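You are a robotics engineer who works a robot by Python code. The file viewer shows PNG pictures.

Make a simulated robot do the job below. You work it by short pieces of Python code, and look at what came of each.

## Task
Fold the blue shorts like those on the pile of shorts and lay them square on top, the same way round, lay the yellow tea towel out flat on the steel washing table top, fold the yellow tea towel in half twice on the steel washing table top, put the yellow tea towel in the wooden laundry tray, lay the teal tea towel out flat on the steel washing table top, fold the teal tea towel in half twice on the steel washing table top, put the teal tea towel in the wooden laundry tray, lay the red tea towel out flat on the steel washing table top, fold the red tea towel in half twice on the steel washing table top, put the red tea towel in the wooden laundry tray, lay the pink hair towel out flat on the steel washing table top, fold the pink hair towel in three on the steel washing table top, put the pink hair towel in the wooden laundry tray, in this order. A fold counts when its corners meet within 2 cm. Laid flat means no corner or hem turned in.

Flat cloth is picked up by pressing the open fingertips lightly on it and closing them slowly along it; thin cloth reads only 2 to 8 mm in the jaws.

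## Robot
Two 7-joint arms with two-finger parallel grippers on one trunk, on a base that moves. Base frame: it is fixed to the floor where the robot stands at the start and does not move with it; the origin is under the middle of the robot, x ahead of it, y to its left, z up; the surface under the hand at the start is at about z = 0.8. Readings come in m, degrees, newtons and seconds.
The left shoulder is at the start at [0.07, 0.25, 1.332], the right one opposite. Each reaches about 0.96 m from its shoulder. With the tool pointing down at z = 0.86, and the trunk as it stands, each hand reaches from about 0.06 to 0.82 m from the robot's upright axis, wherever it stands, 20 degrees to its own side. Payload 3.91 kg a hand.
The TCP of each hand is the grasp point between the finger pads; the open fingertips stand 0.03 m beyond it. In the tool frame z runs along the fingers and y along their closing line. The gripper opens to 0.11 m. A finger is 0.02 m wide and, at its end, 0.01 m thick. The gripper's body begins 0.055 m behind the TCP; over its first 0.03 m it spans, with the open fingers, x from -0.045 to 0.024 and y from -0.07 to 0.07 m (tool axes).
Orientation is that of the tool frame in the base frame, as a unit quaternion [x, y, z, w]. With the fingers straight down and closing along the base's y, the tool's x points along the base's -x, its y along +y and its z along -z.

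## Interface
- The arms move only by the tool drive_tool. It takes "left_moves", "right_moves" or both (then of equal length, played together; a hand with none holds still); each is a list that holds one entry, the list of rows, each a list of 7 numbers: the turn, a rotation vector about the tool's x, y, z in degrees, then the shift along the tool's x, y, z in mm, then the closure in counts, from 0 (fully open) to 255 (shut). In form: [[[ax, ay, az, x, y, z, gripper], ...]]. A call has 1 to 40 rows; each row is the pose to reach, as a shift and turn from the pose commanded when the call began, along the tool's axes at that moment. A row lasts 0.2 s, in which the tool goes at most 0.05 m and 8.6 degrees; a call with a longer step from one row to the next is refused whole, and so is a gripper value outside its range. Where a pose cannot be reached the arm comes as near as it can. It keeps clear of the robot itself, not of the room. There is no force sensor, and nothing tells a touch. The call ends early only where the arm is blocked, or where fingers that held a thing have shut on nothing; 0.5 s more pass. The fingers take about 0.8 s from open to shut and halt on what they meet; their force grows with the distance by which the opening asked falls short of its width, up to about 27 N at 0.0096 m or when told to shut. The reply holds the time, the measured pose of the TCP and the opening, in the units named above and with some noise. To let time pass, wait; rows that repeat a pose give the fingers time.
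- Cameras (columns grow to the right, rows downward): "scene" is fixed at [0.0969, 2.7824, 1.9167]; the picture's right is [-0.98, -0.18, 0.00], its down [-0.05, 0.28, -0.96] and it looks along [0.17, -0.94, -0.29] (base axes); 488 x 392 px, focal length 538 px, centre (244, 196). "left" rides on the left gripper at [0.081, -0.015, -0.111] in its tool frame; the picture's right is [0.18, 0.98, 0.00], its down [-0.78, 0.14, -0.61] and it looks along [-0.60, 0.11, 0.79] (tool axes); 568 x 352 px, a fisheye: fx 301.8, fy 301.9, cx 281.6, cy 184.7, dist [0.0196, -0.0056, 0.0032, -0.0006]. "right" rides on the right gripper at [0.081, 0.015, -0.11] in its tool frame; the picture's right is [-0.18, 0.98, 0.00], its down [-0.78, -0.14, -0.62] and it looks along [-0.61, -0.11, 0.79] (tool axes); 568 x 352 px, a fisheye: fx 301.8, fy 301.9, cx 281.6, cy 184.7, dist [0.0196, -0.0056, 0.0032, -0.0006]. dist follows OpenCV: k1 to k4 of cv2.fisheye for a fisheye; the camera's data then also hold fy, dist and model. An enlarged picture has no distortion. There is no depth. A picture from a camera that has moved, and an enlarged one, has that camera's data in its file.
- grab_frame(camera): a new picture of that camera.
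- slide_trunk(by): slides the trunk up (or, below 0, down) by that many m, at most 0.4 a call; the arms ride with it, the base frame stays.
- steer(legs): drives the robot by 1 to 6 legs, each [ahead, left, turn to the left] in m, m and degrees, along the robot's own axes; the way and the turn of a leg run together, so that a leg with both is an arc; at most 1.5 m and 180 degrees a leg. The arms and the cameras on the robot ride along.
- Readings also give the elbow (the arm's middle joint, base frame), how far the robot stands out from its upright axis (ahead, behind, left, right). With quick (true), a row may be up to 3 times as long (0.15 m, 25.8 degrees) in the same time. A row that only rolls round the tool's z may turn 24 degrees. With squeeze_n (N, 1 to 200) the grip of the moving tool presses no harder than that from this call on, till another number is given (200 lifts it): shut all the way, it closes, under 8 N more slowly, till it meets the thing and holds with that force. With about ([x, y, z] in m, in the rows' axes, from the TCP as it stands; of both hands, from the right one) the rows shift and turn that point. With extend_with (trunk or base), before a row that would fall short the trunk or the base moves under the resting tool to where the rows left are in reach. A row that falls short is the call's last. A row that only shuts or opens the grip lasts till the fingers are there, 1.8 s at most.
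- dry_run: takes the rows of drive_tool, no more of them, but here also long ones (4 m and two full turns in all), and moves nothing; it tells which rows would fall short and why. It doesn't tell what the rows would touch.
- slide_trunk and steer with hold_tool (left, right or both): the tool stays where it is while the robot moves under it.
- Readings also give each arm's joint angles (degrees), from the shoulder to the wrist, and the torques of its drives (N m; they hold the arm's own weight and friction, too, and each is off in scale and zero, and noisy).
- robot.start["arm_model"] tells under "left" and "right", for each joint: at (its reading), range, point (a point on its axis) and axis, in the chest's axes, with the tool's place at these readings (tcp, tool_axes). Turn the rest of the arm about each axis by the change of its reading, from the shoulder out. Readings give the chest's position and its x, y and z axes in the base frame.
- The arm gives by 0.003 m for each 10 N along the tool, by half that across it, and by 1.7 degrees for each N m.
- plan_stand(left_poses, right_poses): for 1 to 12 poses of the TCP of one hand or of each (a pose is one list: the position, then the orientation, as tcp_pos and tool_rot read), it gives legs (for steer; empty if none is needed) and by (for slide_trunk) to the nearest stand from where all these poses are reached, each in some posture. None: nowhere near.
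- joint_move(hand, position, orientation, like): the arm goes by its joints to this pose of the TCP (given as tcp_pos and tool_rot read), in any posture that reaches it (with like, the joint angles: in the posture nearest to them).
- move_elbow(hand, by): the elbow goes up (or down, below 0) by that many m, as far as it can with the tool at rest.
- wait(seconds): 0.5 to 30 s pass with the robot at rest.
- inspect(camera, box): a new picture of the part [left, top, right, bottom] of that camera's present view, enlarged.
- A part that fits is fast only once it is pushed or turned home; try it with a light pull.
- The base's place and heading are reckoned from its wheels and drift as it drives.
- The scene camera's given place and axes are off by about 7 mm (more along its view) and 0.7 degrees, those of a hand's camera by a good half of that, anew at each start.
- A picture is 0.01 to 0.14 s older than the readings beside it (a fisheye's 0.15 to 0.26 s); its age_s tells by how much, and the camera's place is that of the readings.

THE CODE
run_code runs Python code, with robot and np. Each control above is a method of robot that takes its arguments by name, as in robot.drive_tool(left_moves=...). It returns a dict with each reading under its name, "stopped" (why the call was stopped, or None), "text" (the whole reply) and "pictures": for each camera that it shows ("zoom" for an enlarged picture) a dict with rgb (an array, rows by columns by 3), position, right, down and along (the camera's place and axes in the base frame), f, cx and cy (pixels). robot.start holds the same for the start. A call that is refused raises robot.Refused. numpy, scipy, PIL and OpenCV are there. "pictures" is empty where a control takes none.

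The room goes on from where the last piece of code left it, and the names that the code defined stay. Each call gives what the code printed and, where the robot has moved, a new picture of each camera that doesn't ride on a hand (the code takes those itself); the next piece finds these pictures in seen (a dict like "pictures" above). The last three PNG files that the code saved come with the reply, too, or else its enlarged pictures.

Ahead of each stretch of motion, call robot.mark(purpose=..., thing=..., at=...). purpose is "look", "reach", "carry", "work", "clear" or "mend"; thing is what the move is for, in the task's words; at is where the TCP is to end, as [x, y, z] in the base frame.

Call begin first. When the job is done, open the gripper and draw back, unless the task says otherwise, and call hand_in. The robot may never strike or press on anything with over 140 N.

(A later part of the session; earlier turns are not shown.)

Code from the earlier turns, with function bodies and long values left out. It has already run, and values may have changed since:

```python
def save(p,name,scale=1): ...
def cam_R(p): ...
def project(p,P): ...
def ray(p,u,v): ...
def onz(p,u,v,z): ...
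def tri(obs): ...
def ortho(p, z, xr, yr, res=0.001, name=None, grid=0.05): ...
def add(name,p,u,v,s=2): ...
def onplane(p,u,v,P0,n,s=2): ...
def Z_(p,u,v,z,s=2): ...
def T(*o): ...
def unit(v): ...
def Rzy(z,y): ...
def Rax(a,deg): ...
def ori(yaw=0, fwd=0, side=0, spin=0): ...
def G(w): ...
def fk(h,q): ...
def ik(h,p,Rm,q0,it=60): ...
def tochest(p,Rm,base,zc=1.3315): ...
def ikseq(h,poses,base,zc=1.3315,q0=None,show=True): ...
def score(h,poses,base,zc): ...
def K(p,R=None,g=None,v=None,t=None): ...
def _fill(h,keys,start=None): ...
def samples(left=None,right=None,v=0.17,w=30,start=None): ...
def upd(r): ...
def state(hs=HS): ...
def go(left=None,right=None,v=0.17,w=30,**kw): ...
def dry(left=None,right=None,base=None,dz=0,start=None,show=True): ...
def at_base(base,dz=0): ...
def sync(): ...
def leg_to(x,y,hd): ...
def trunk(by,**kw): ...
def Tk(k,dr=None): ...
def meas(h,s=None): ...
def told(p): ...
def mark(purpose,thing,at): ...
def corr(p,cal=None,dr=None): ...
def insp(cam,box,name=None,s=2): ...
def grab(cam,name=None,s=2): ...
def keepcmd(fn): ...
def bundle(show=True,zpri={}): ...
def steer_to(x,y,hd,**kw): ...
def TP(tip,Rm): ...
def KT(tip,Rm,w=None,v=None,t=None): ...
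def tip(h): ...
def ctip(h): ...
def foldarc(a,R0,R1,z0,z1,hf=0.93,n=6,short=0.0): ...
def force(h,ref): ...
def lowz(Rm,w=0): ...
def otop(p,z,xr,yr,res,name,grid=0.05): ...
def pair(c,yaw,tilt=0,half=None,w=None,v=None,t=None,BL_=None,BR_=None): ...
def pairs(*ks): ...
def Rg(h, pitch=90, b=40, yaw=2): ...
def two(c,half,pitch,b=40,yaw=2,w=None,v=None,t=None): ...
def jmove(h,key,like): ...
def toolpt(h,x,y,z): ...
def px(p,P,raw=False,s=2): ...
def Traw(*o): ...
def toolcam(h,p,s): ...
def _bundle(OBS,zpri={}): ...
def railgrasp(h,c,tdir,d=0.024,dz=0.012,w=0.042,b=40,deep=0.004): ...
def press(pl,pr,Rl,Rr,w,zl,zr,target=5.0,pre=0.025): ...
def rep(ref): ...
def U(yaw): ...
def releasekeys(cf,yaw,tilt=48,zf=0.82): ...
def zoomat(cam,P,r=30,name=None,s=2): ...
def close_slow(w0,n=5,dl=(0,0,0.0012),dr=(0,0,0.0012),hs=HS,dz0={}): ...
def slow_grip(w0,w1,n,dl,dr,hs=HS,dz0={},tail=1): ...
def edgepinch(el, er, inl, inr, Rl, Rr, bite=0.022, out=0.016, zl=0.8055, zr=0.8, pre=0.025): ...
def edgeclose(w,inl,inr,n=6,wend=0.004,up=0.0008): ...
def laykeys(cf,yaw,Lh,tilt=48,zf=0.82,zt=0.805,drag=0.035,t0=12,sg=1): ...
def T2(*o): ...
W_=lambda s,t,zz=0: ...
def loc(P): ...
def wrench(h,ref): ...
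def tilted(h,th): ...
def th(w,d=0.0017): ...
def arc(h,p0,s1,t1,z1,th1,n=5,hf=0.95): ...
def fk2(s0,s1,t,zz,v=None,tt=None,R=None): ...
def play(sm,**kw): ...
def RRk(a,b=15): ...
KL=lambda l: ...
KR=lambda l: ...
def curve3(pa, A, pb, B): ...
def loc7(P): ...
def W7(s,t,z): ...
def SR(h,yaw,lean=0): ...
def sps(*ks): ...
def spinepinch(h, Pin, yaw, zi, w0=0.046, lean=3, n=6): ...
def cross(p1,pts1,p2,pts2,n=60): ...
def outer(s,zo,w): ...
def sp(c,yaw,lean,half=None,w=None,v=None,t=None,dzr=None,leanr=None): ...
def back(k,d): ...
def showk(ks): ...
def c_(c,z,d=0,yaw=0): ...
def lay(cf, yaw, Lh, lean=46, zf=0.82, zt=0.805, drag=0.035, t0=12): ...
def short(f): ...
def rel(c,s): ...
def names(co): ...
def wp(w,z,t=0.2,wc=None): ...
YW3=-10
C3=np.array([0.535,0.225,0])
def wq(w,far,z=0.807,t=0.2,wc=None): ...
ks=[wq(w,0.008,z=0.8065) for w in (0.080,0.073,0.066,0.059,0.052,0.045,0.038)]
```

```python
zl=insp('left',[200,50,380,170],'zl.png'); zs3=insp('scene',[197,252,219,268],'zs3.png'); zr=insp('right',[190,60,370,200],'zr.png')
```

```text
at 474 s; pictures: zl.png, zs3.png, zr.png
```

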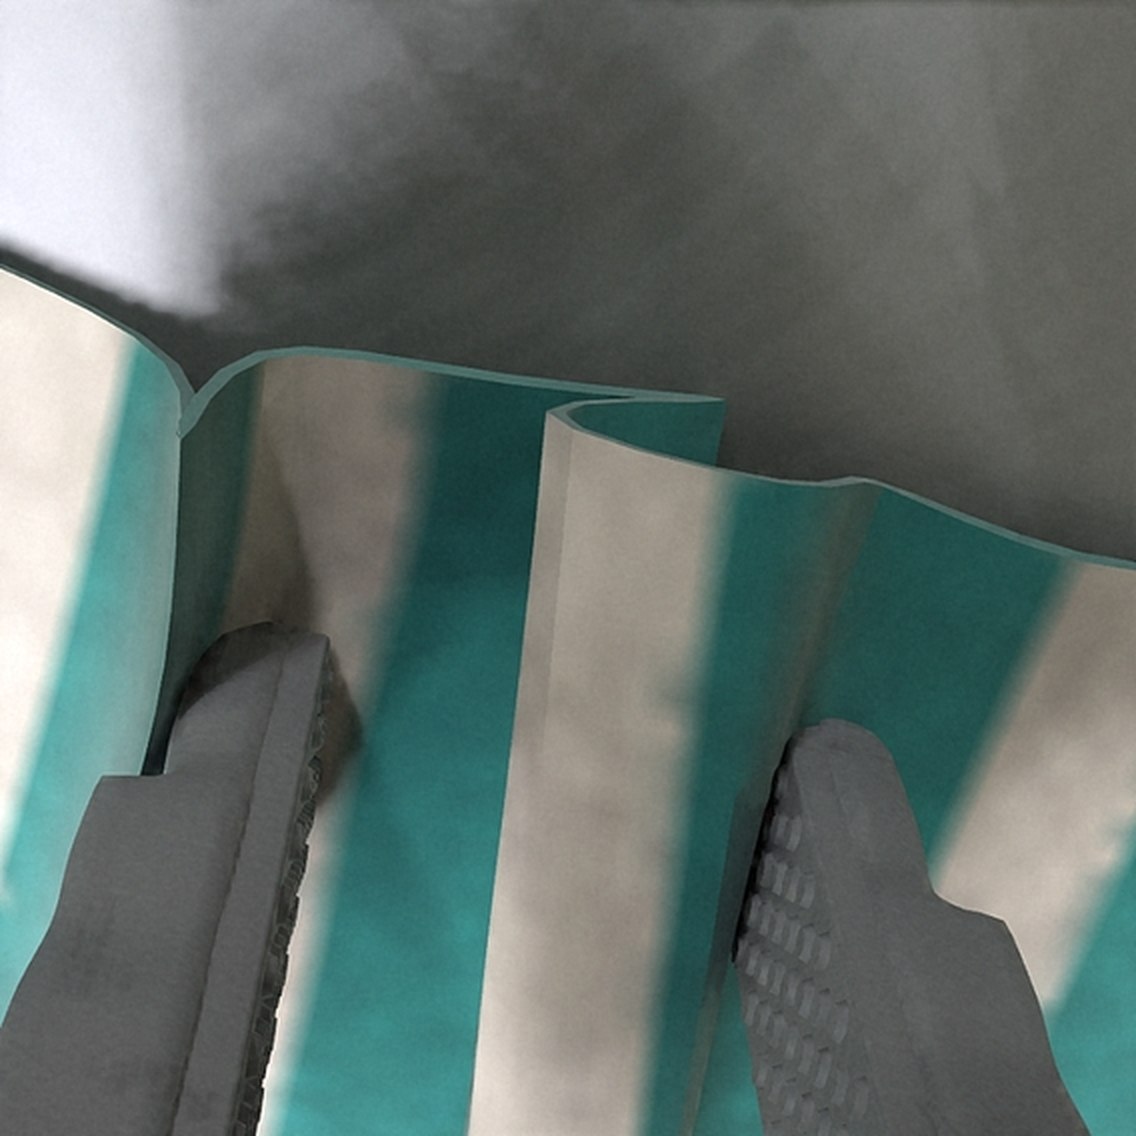

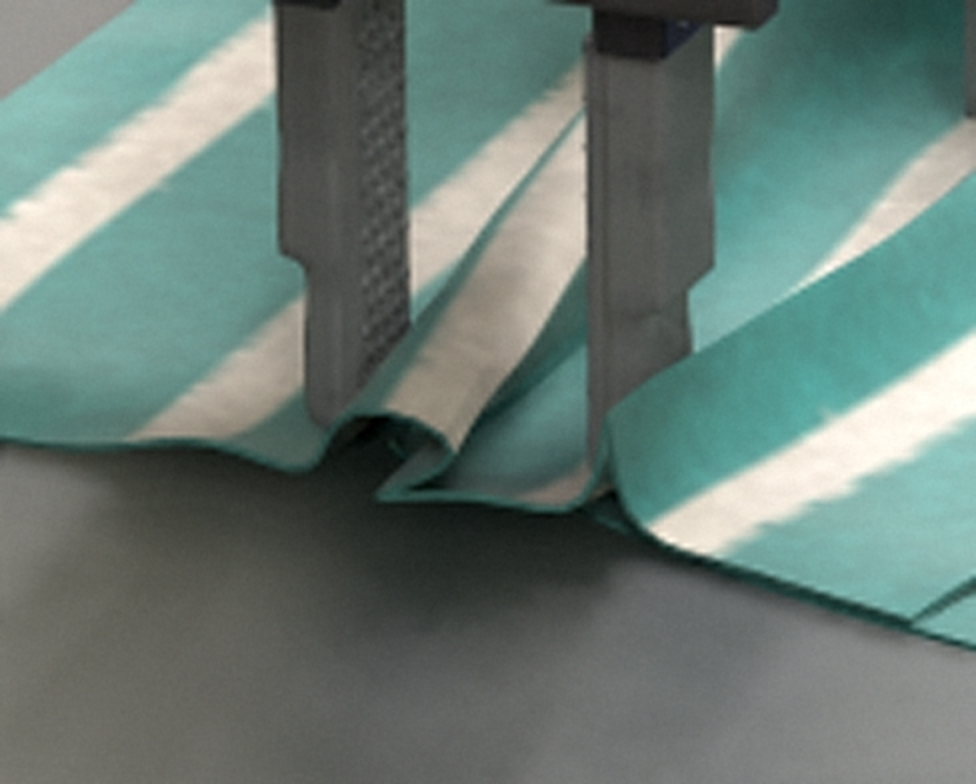

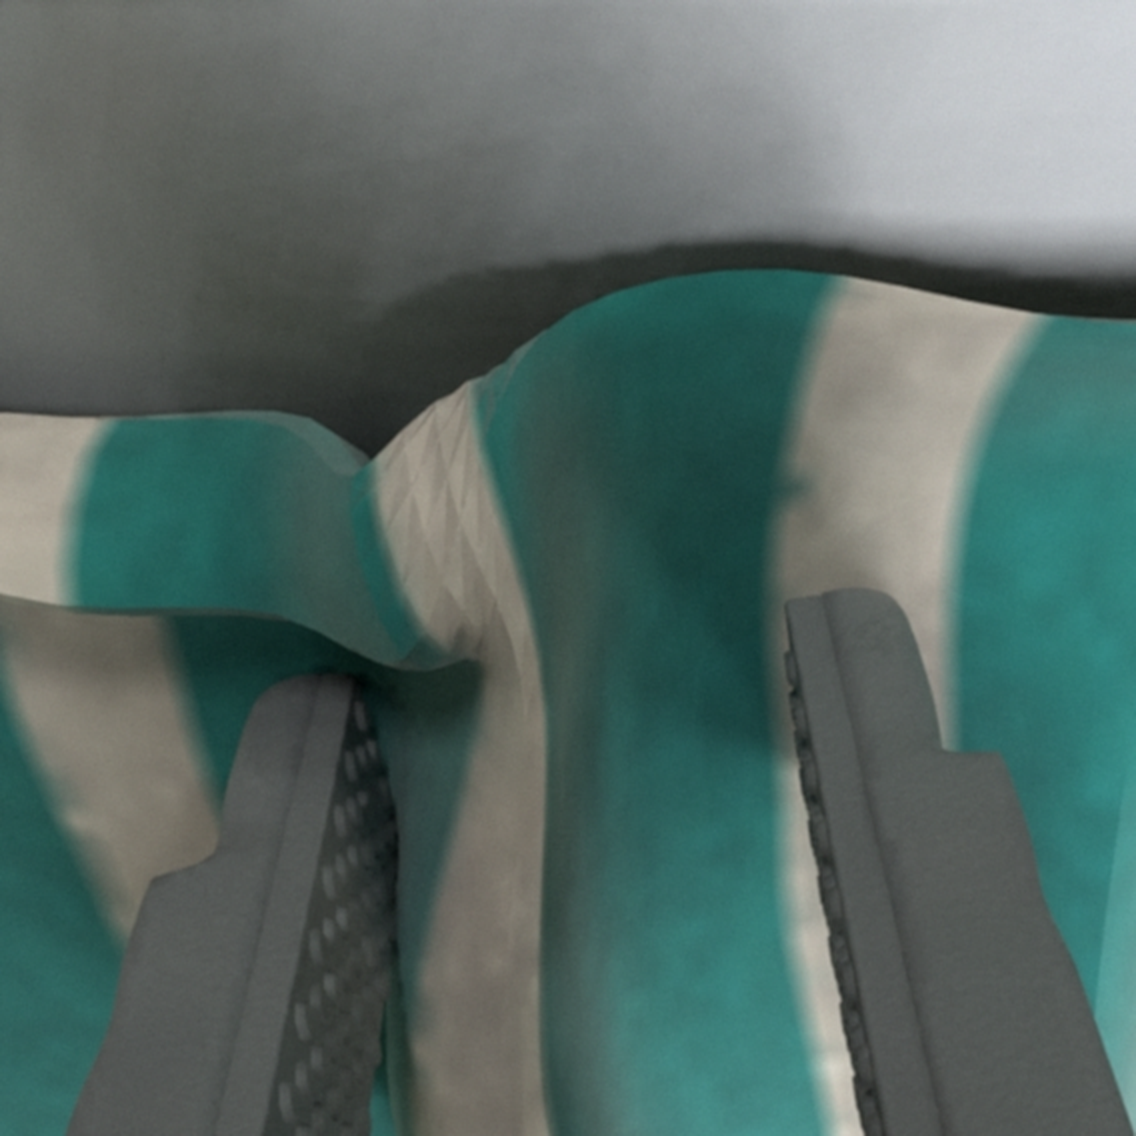

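```python
ks=[wq(w,0.008+(w-0.038),z=0.8068) for w in (0.046,0.054,0.062,0.070,0.078)]
cen=0.135+0.0025+0.048-0.039
ks+=[sp(c_(C3,0.813,cen,YW3),YW3,0,w=0.078,t=0.4),sp(c_(C3,0.835,cen-0.004,YW3),YW3,0,w=0.06,t=0.4),sp(c_(C3,0.84,cen-0.006,YW3),YW3,0,w=0.036,t=0.4)]
r=dry(*sps(*ks))
if 'every row' in r['text']:
    go(*sps(*ks)); state()
    pl=grab('left','l.png'); pr=grab('right','r.png'); zs=insp('scene',[180,225,260,280],'zs.png')
```

```text
11 rows: every row is in reach
left p [0.6878 0.2796 0.8709] dev mm [0.6 0.7 0.9] rot 0.2 w 0.0359 q [ 72. -11. -84.  34.  72. -80. -56.] elb [0.42 0.51 1.13]
right p [0.6598 0.1221 0.8625] dev mm [ 0.2 -0.2 -0.5] rot 0.3 w 0.0355 q [ 68.  36. -83.  75.  74. -79. -39.] elb [ 0.38 -0.11  1.13]
t 477.0 chest [-0.0067, 0.3484, 1.253] base [-0.0135, 0.3484, 1.2]
at 477 s; pictures: scene, l.png, r.png, zs.png
```

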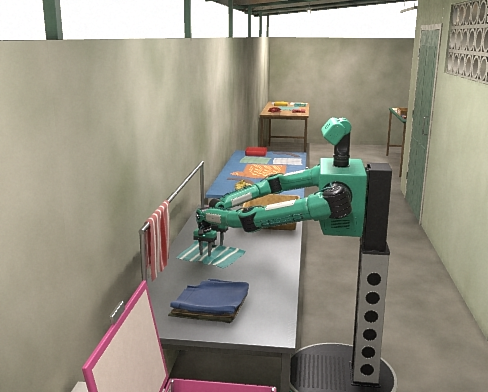

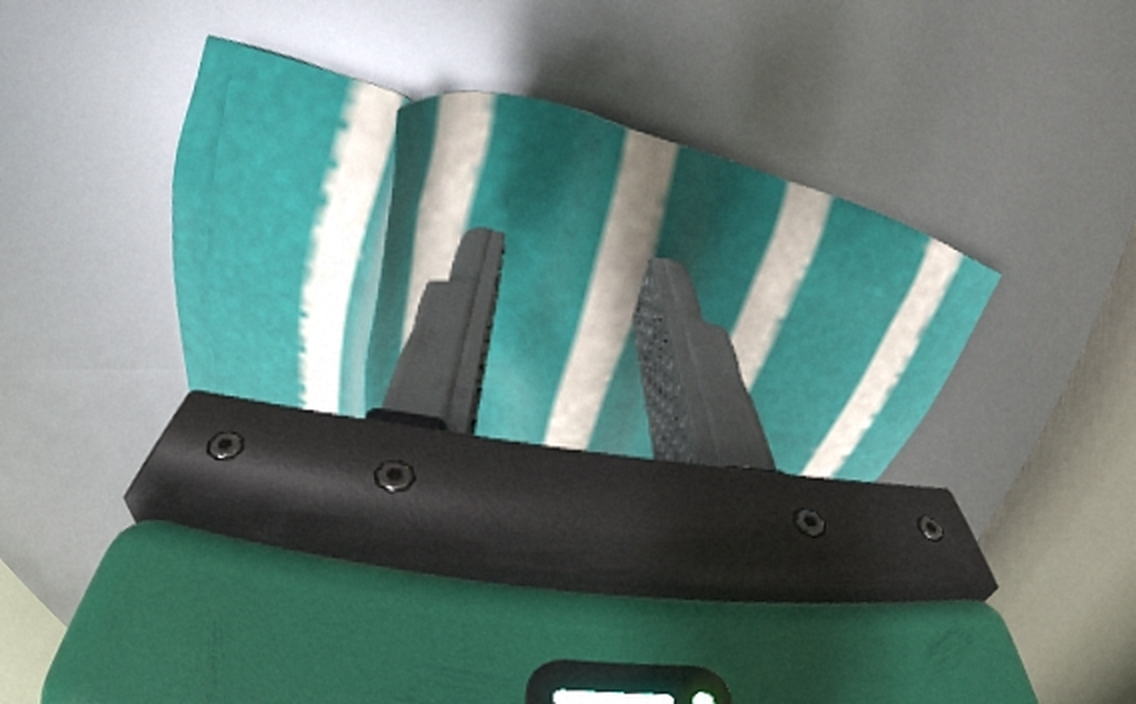

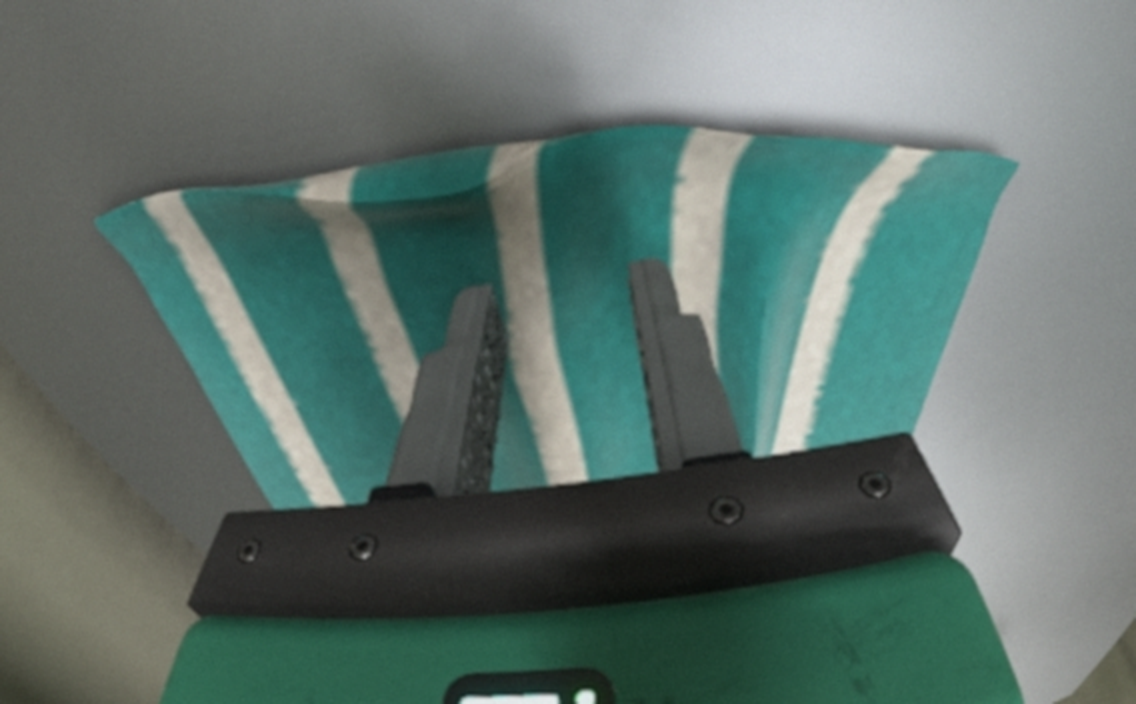

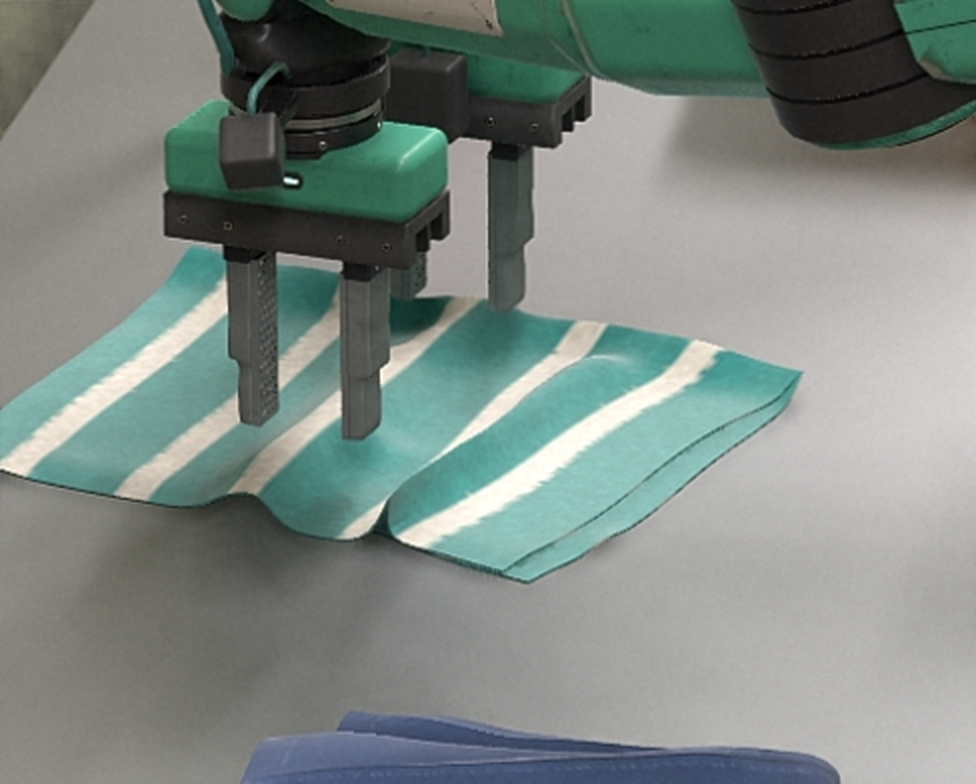

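```python
e3=U(YW3); u3=U(YW3+90)
def l3(P): d_=np.array(P)-C3; return np.round([d_@e3,d_@u3,P[2]],4)
print('tips',l3(ctip('left')),l3(ctip('right')))
for a_ in [(626,128),(590,290),(545,445)]: print('L near edge',l3(Z_(pl,*a_,0.818)),l3(Z_(pl,*a_,0.812)))
for a_ in [(678,145),(635,300),(588,450)]: print('L far edge',l3(Z_(pl,*a_,0.818)))
for a_ in [(541,145),(538,200),(546,300),(586,480)]: print('R near edge',l3(Z_(pr,*a_,0.812)),l3(Z_(pr,*a_,0.806)))
for a_ in [(490,150),(503,300),(548,485)]: print('R far edge',l3(Z_(pr,*a_,0.812)))
print(T((pl,626,128),(zs,257,494)),T((pl,678,145),(zs,230,493)))
```

```text
tips [0.1405 0.0795 0.84  ] [ 0.1405 -0.0795  0.833 ]
L near edge [0.1489 0.115  0.818 ] [0.1497 0.1135 0.812 ]
L near edge [0.1492 0.0631 0.818 ] [0.1501 0.0597 0.812 ]
L near edge [ 0.1458 -0.0053  0.818 ] [ 0.1466 -0.0112  0.812 ]
L far edge [0.164  0.1132 0.818 ]
L far edge [0.1638 0.0621 0.818 ]
L far edge [ 0.1623 -0.0051  0.818 ]
R near edge [ 0.1417 -0.119   0.812 ] [ 0.1423 -0.1172  0.806 ]
R near edge [ 0.1457 -0.1028  0.812 ] [ 0.1464 -0.1005  0.806 ]
R near edge [ 0.1499 -0.0692  0.812 ] [ 0.1507 -0.0656  0.806 ]
R near edge [0.1502 0.0166 0.812 ] [0.1511 0.0234 0.806 ]
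R far edge [ 0.1559 -0.1202  0.812 ]
R far edge [ 0.1633 -0.0716  0.812 ]
R far edge [0.166 0.017 0.812]
(array([0.7066, 0.3138, 0.8193]), [0.0053, 0.0053]) (array([0.7208, 0.308 , 0.8158]), [0.0042, 0.0042])
at 477 s; pictures: none, as the robot has not moved
```

```python
W0=0.035; CE=0.150
def wr(w,z=0.8072,t=0.2,wc=None): return sp(c_(C3,z,CE-(W0-w)/2,YW3),YW3,0,w=(w if wc is None else wc),t=t)
DZ=-0.0075
ks=[wr(W0,0.824,t=0.4),wr(W0,0.813,t=0.4),wr(W0,t=0.4)]
mark('mend','teal tea towel',[0.696,0.277,0.838])
go(*sps(*ks)); state()
ks=[wr(w) for w in (0.029,0.023,0.017,0.011)]+[wr(0.005,wc=0),wr(-0.001,wc=0)]
go(*sps(*ks)); state()
pl=grab('left','l.png'); pr=grab('right','r.png'); zs=insp('scene',[175,225,255,280],'zs.png')
```

```text
left p [0.6984 0.2773 0.8395] dev mm [1.8 0.1 2.3] rot 0.2 w 0.0328 q [ 70. -19. -83.  17.  72. -76. -65.] elb [0.41 0.46 1.13]
right p [0.6692 0.121  0.8329] dev mm [0.3 0.3 3.2] rot 0.3 w 0.0347 q [ 67.  34. -84.  70.  74. -76. -41.] elb [ 0.38 -0.09  1.12]
t 478.7 chest [-0.0079, 0.3487, 1.2521] base [-0.0135, 0.3484, 1.2]
left p [0.6792 0.2812 0.8397] dev mm [0.4 0.8 2.5] rot 0.3 w 0.0059 q [ 70. -11. -86.  34.  72. -77. -56.] elb [0.42 0.51 1.12]
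right p [0.6528 0.1241 0.833 ] dev mm [1.6 0.3 3.3] rot 0.4 w 0.0035 q [ 66.  35. -84.  74.  73. -76. -38.] elb [ 0.38 -0.11  1.12]
t 480.4 chest [-0.0076, 0.3487, 1.2526] base [-0.0135, 0.3484, 1.2]
at 480 s; pictures: scene, l.png, r.png, zs.png
```

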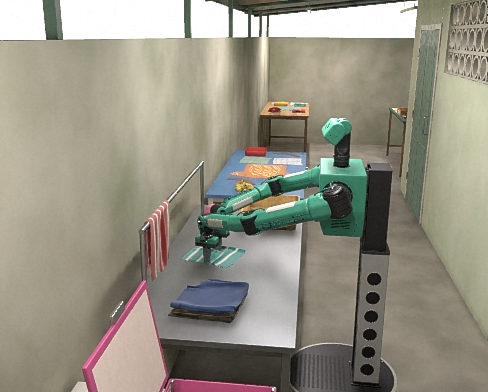

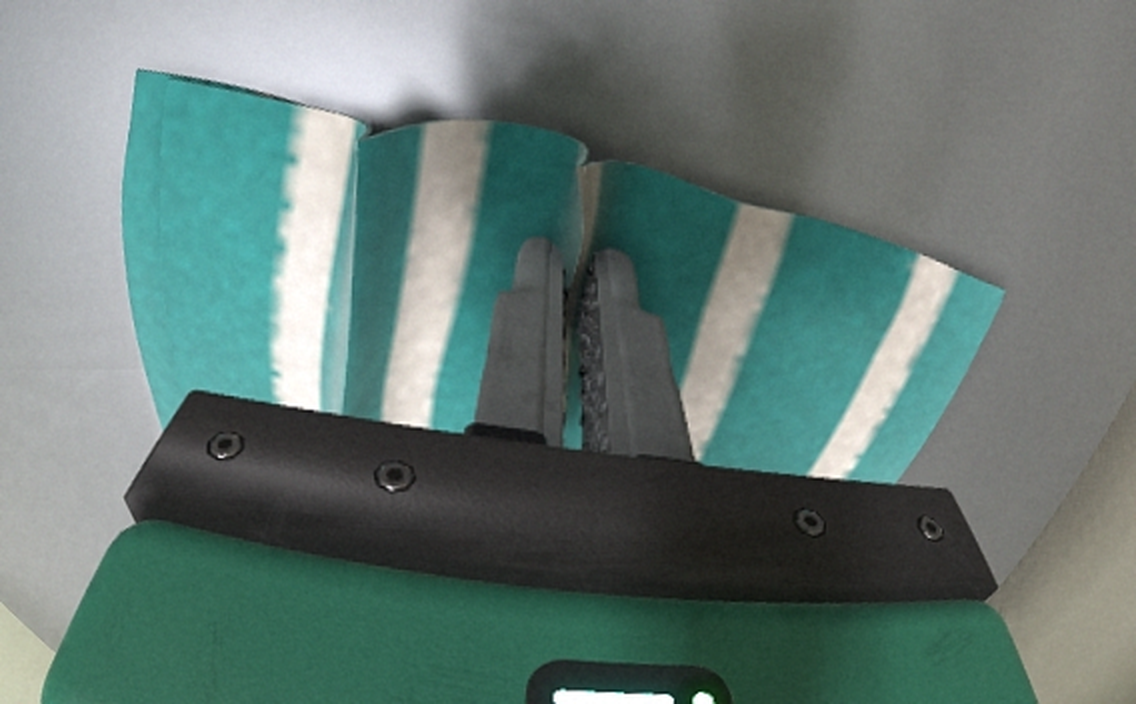

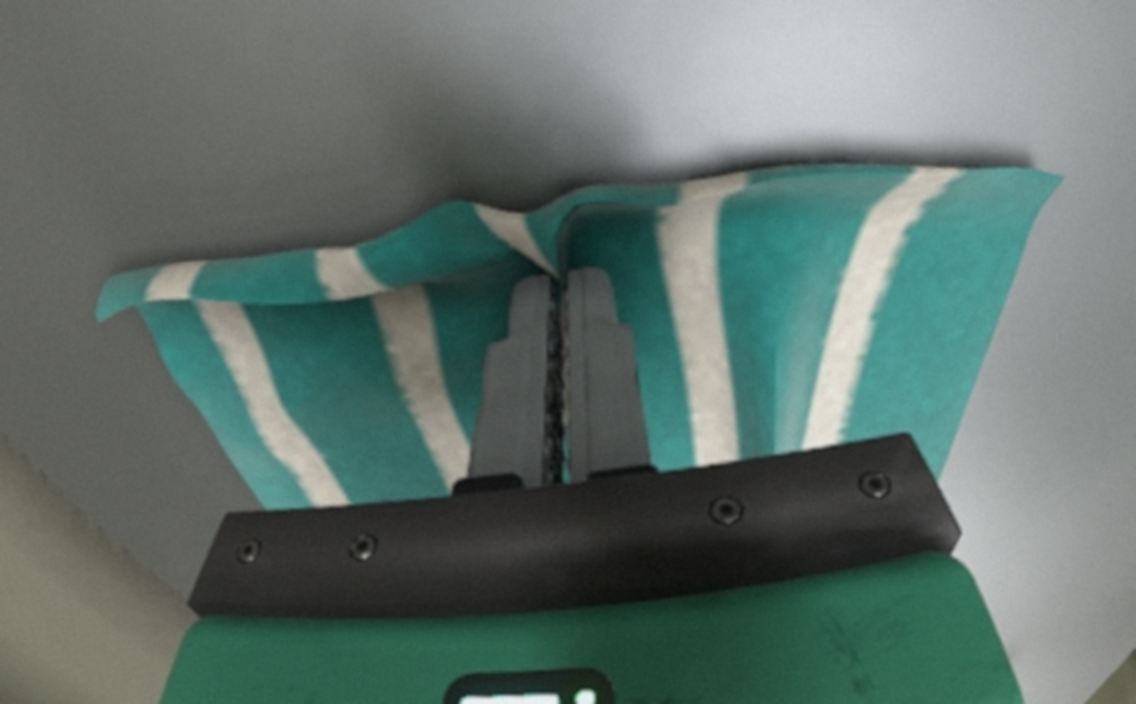

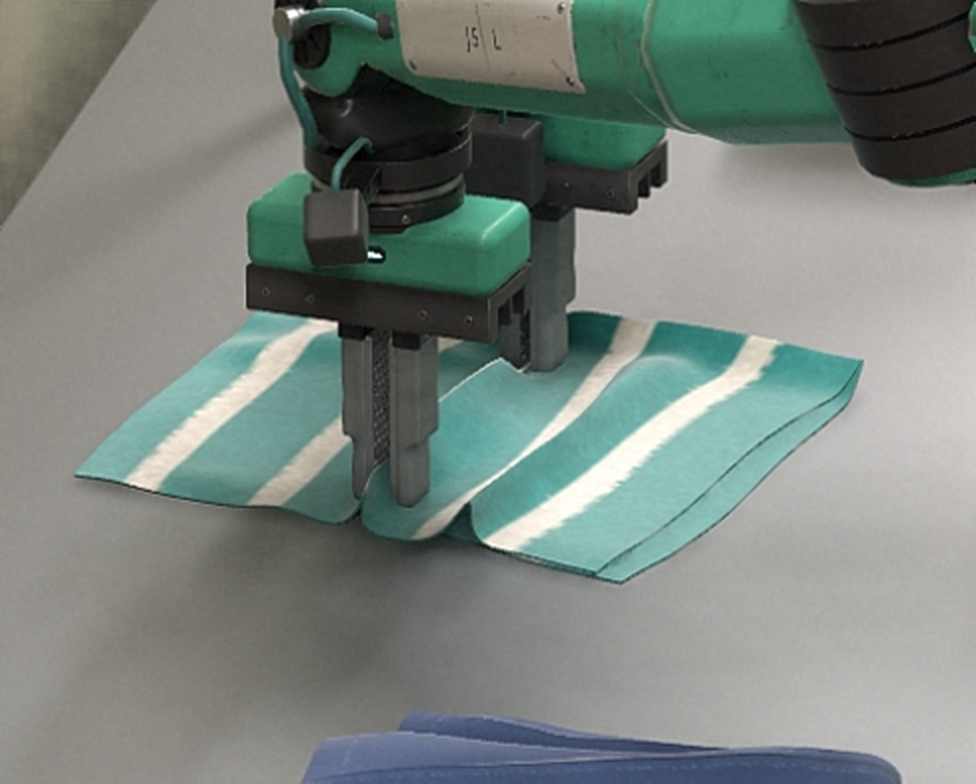

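```python
DZ=-0.006; HF=0.079
ks=[sp(c_(C3,0.83,0.131,YW3),YW3,0,v=0.06),sp(c_(C3,0.87,0.125,YW3),YW3,0,v=0.1)]
mark('work','teal tea towel',[0.64,0.29,1.0])
go(*sps(*ks)); state()
pl=grab('left','l.png'); pr=grab('right','r.png'); zs=insp('scene',[175,225,255,280],'zs.png')
```

```text
left p [0.6713 0.2822 0.9   ] dev mm [-0.5  1.1 -0. ] rot 0.1 w 0.0051 q [ 73.  -6. -84.  46.  72. -84. -50.] elb [0.43 0.55 1.14]
right p [0.6448 0.1252 0.8935] dev mm [ 0.4 -0.3 -0.5] rot 0.3 w 0.0023 q [ 70.  38. -82.  81.  75. -82. -35.] elb [ 0.38 -0.12  1.14]
t 482.5 chest [-0.0066, 0.3485, 1.2523] base [-0.0135, 0.3484, 1.2]
at 483 s; pictures: scene, l.png, r.png, zs.png
```

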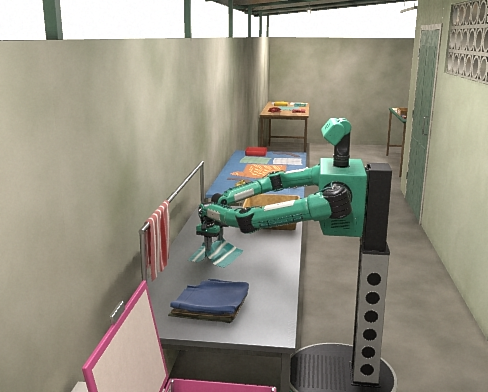

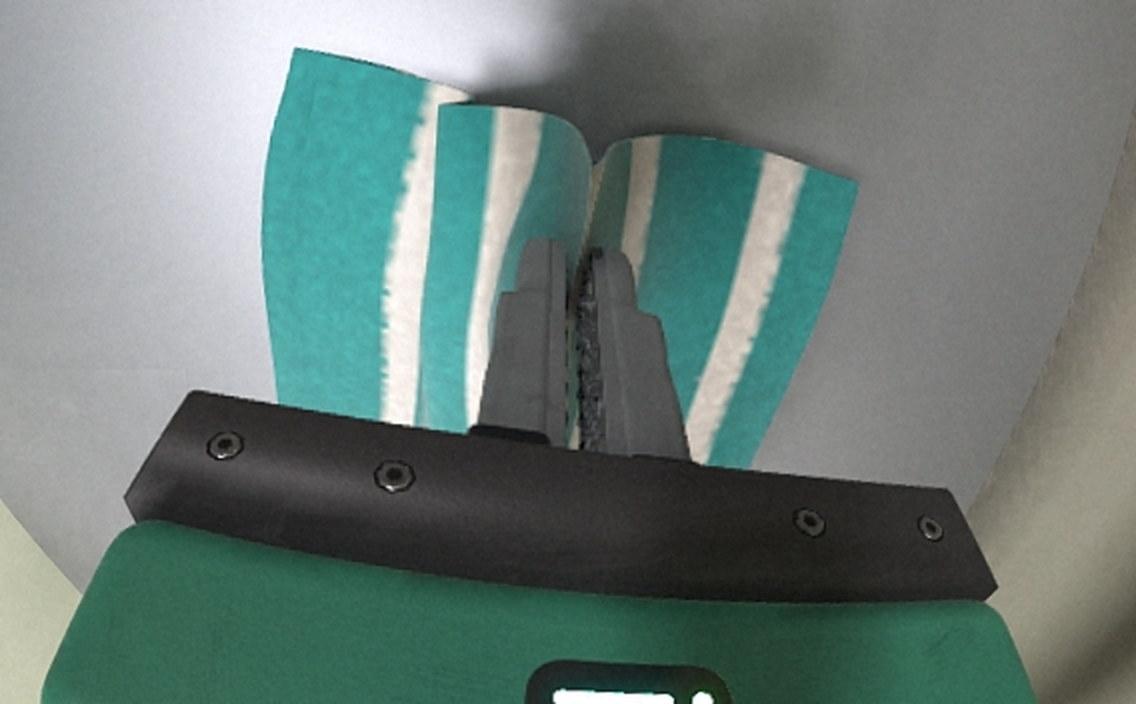

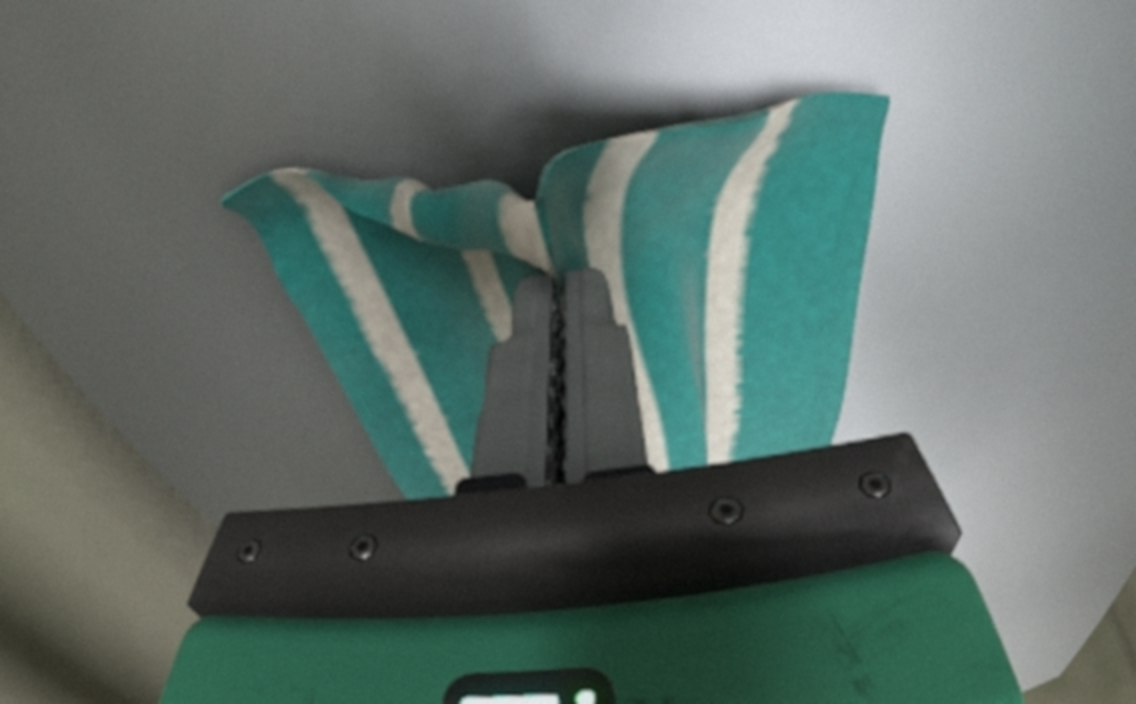

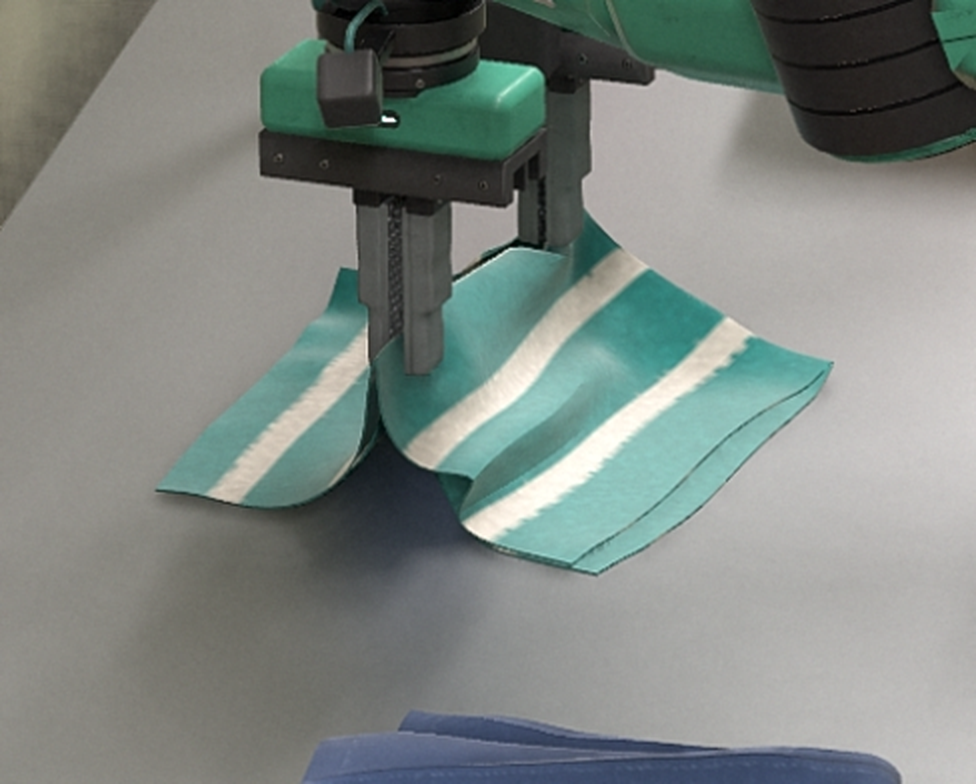

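```python
ks=[sp(c_(C3,0.93,0.115,YW3),YW3,0,v=0.1),sp(c_(C3,0.975,0.075,YW3),-4,4,v=0.1)]
go(*sps(*ks)); state()
pl=grab('left','l.png'); pr=grab('right','r.png'); zs=insp('scene',[195,225,250,275],'zs.png')
```

```text
left p [0.6112 0.2917 1.0048] dev mm [-1.1  0.7 -0.1] rot 0.2 w 0.0051 q [ 78.   4. -82.  74.  73. -92. -28.] elb [0.44 0.62 1.18]
right p [0.6012 0.1328 0.9987] dev mm [-0.1 -0.5 -0.2] rot 0.1 w 0.0023 q [ 76.  45. -80.  98.  77. -89. -32.] elb [ 0.36 -0.16  1.18]
t 484.4 chest [-0.0071, 0.3487, 1.2526] base [-0.0135, 0.3484, 1.2]
at 486 s; pictures: scene, l.png, r.png, zs.png
```

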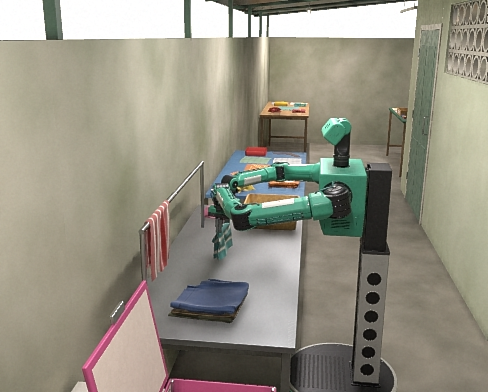

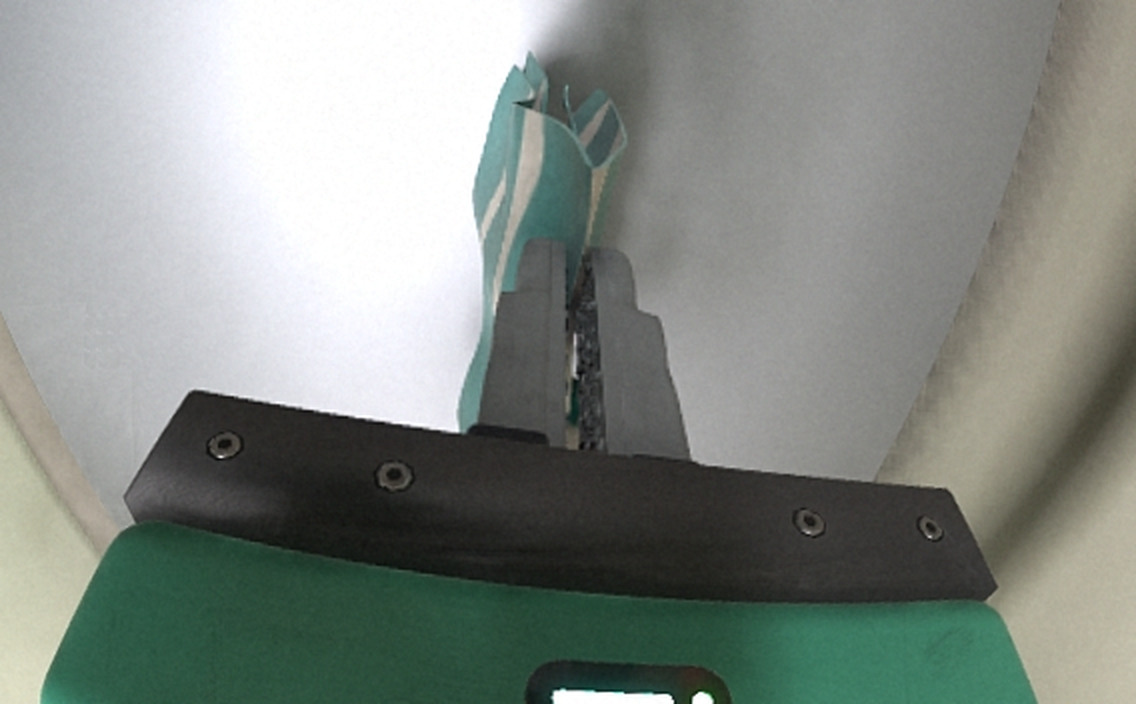

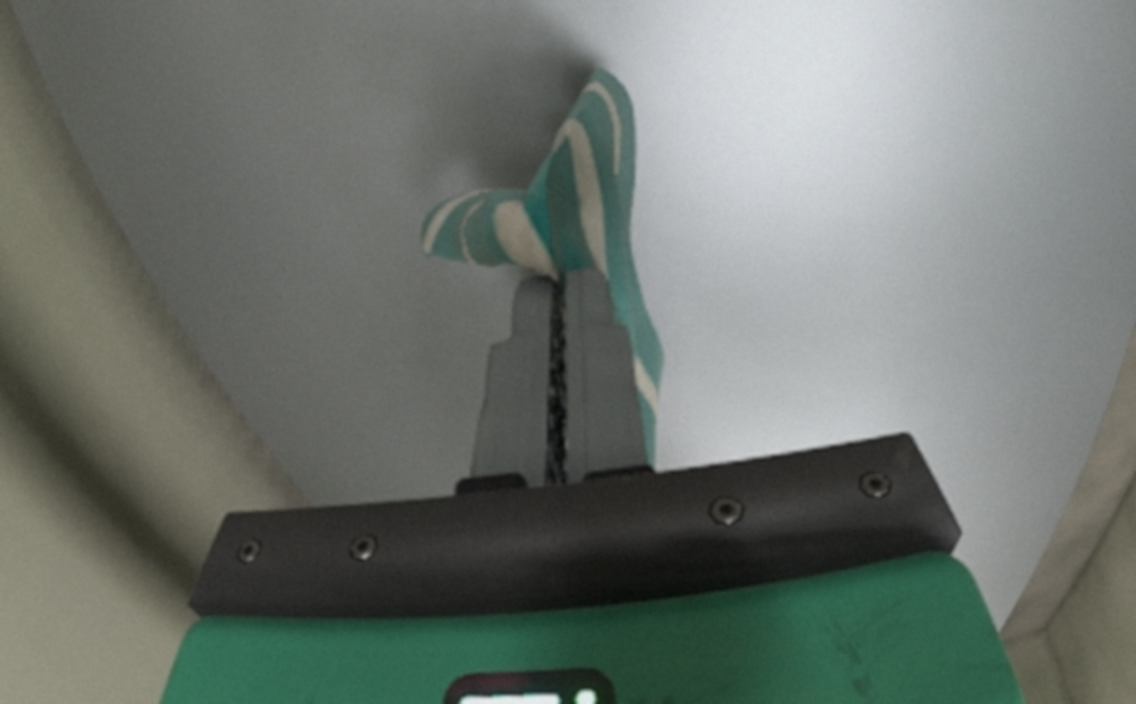

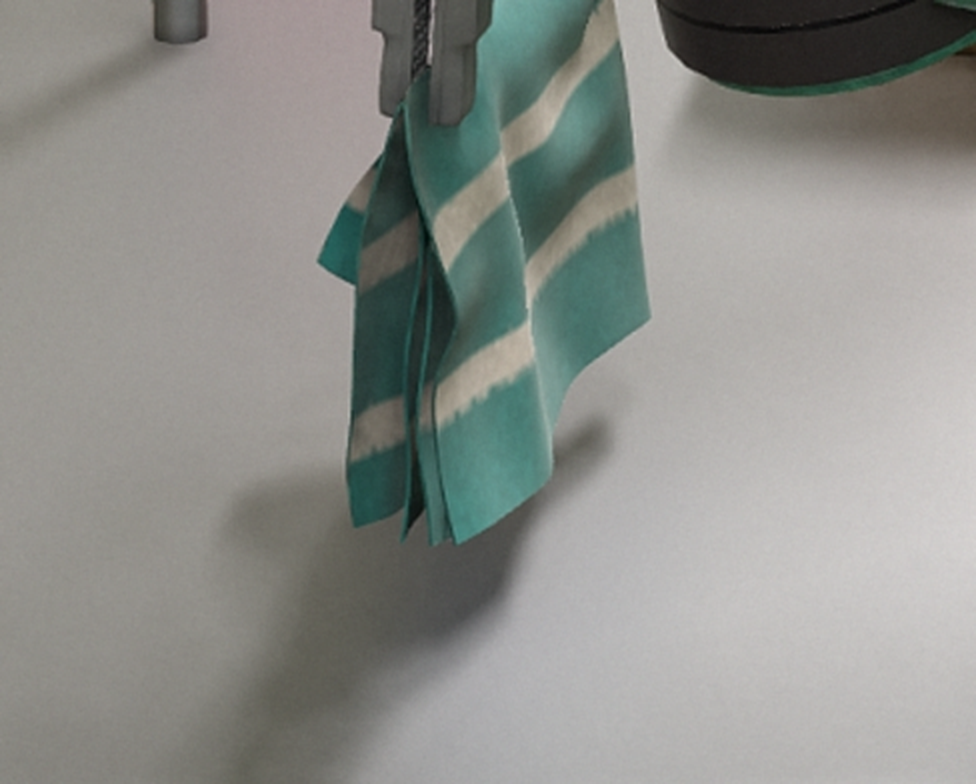

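```python
cf2=np.array([0.425,0.215,0]); YW4=0
lk=lay(cf2,YW4,0.145,zf=0.8185,drag=0.03)
r=dry(*sps(*lk))
mark('work','teal tea towel',[0.40,0.295,0.84])
go(*sps(*lk[:3]),v=0.13); 
pl=grab('left','l.png'); pr=grab('right','r.png'); zs=insp('scene',[200,225,260,280],'zs.png'); state()
```

```text
14 rows: every row is in reach
left p [0.5345 0.2952 0.9426] dev mm [-0.2  1.2 -0.6] rot 0.1 w 0.0051 q [ 74.  10. -91.  96.  53. -87.  -4.] elb [0.43 0.66 1.14]
right p [0.5355 0.1358 0.9365] dev mm [ 0.7 -0.2 -0.7] rot 0.3 w 0.0023 q [ 68.  53. -85. 117.  53. -77. -21.] elb [ 0.31 -0.2   1.16]
t 488.0 chest [-0.0071, 0.3489, 1.253] base [-0.0135, 0.3484, 1.2]
at 488 s; pictures: scene, l.png, r.png, zs.png
```

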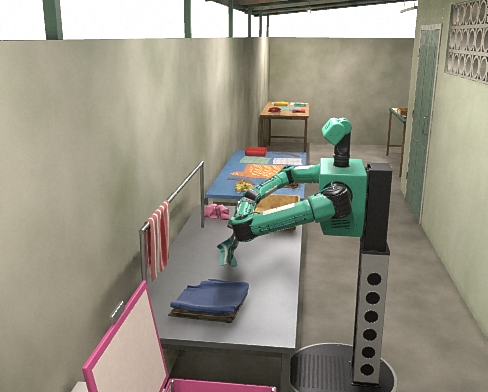

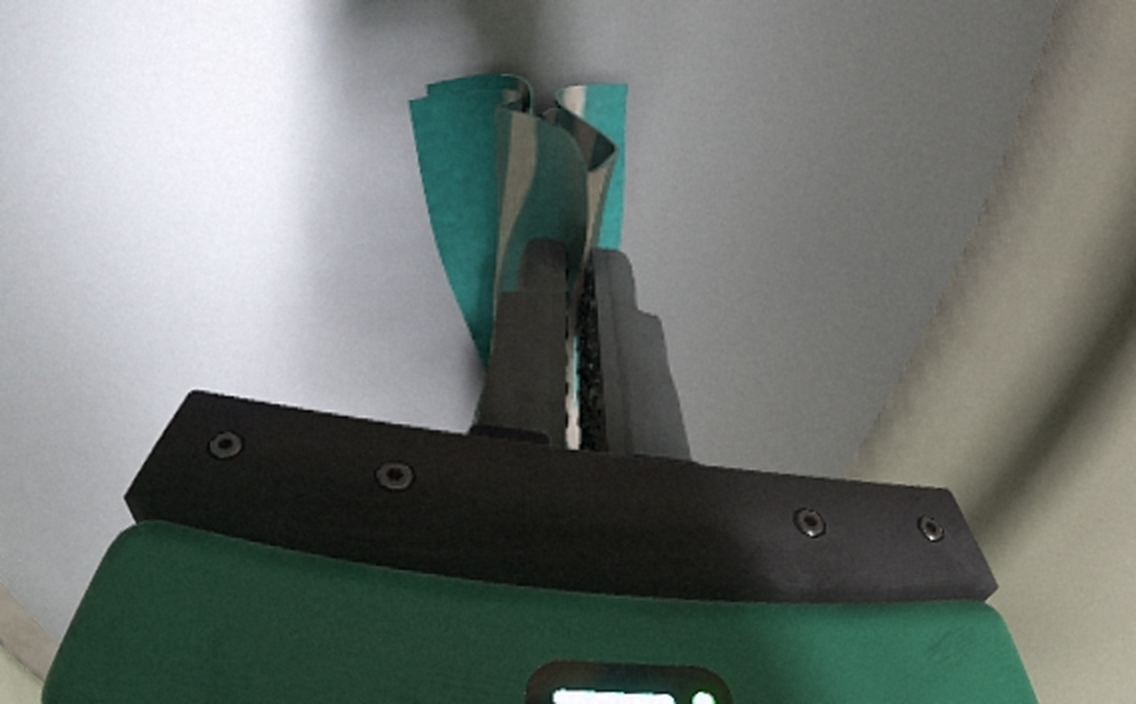

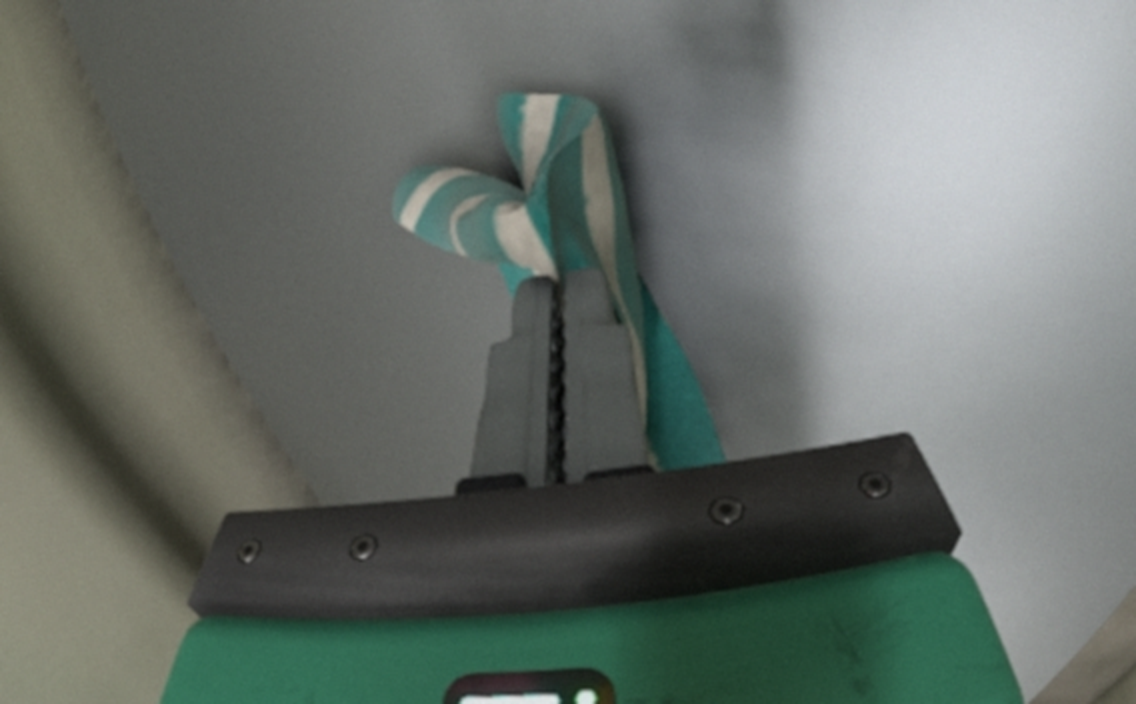

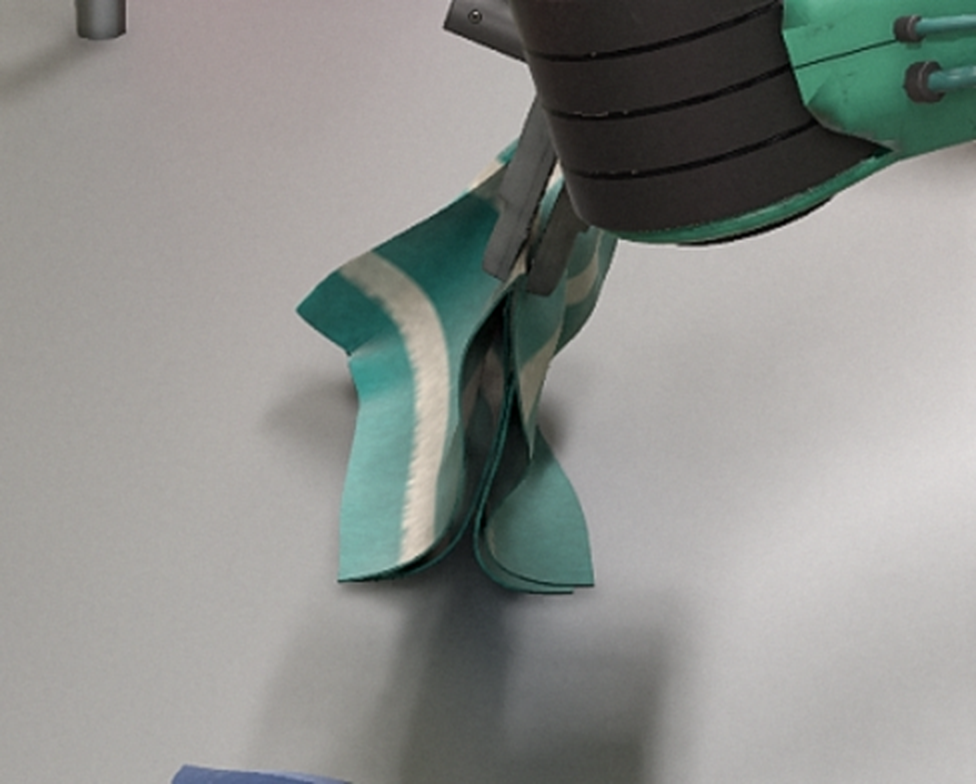

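```python
mark('mend','teal tea towel',[0.57,0.295,0.96])
f=lambda x,z,l,**k: sp([x,0.215,z],YW4,l,**k)
ks=[f(0.585,0.955,24,t=0.6),f(0.655,0.964,32,t=0.6),f(0.655,0.954,34,t=0.4),f(0.625,0.946,34,t=0.6),f(0.59,0.938,34,t=0.6),f(0.565,0.928,34,t=0.4)]
go(*sps(*ks)); state()
pl=grab('left','l.png'); pr=grab('right','r.png'); zs=insp('scene',[200,225,260,280],'zs.png')
```

```text
left p [0.5481 0.2939 0.9526] dev mm [-0.1 -0.1 -0.3] rot 0.3 w 0.0047 q [ 75.  10. -95. 100.  39. -86.   2.] elb [0.43 0.66 1.15]
right p [0.5488 0.1357 0.9465] dev mm [ 0.5 -0.3 -0.4] rot 0.3 w 0.0023 q [ 65.  54. -85. 121.  37. -74. -15.] elb [ 0.3  -0.2   1.15]
t 492.5 chest [-0.0076, 0.3487, 1.2518] base [-0.0135, 0.3484, 1.2]
at 493 s; pictures: scene, l.png, r.png, zs.png
```

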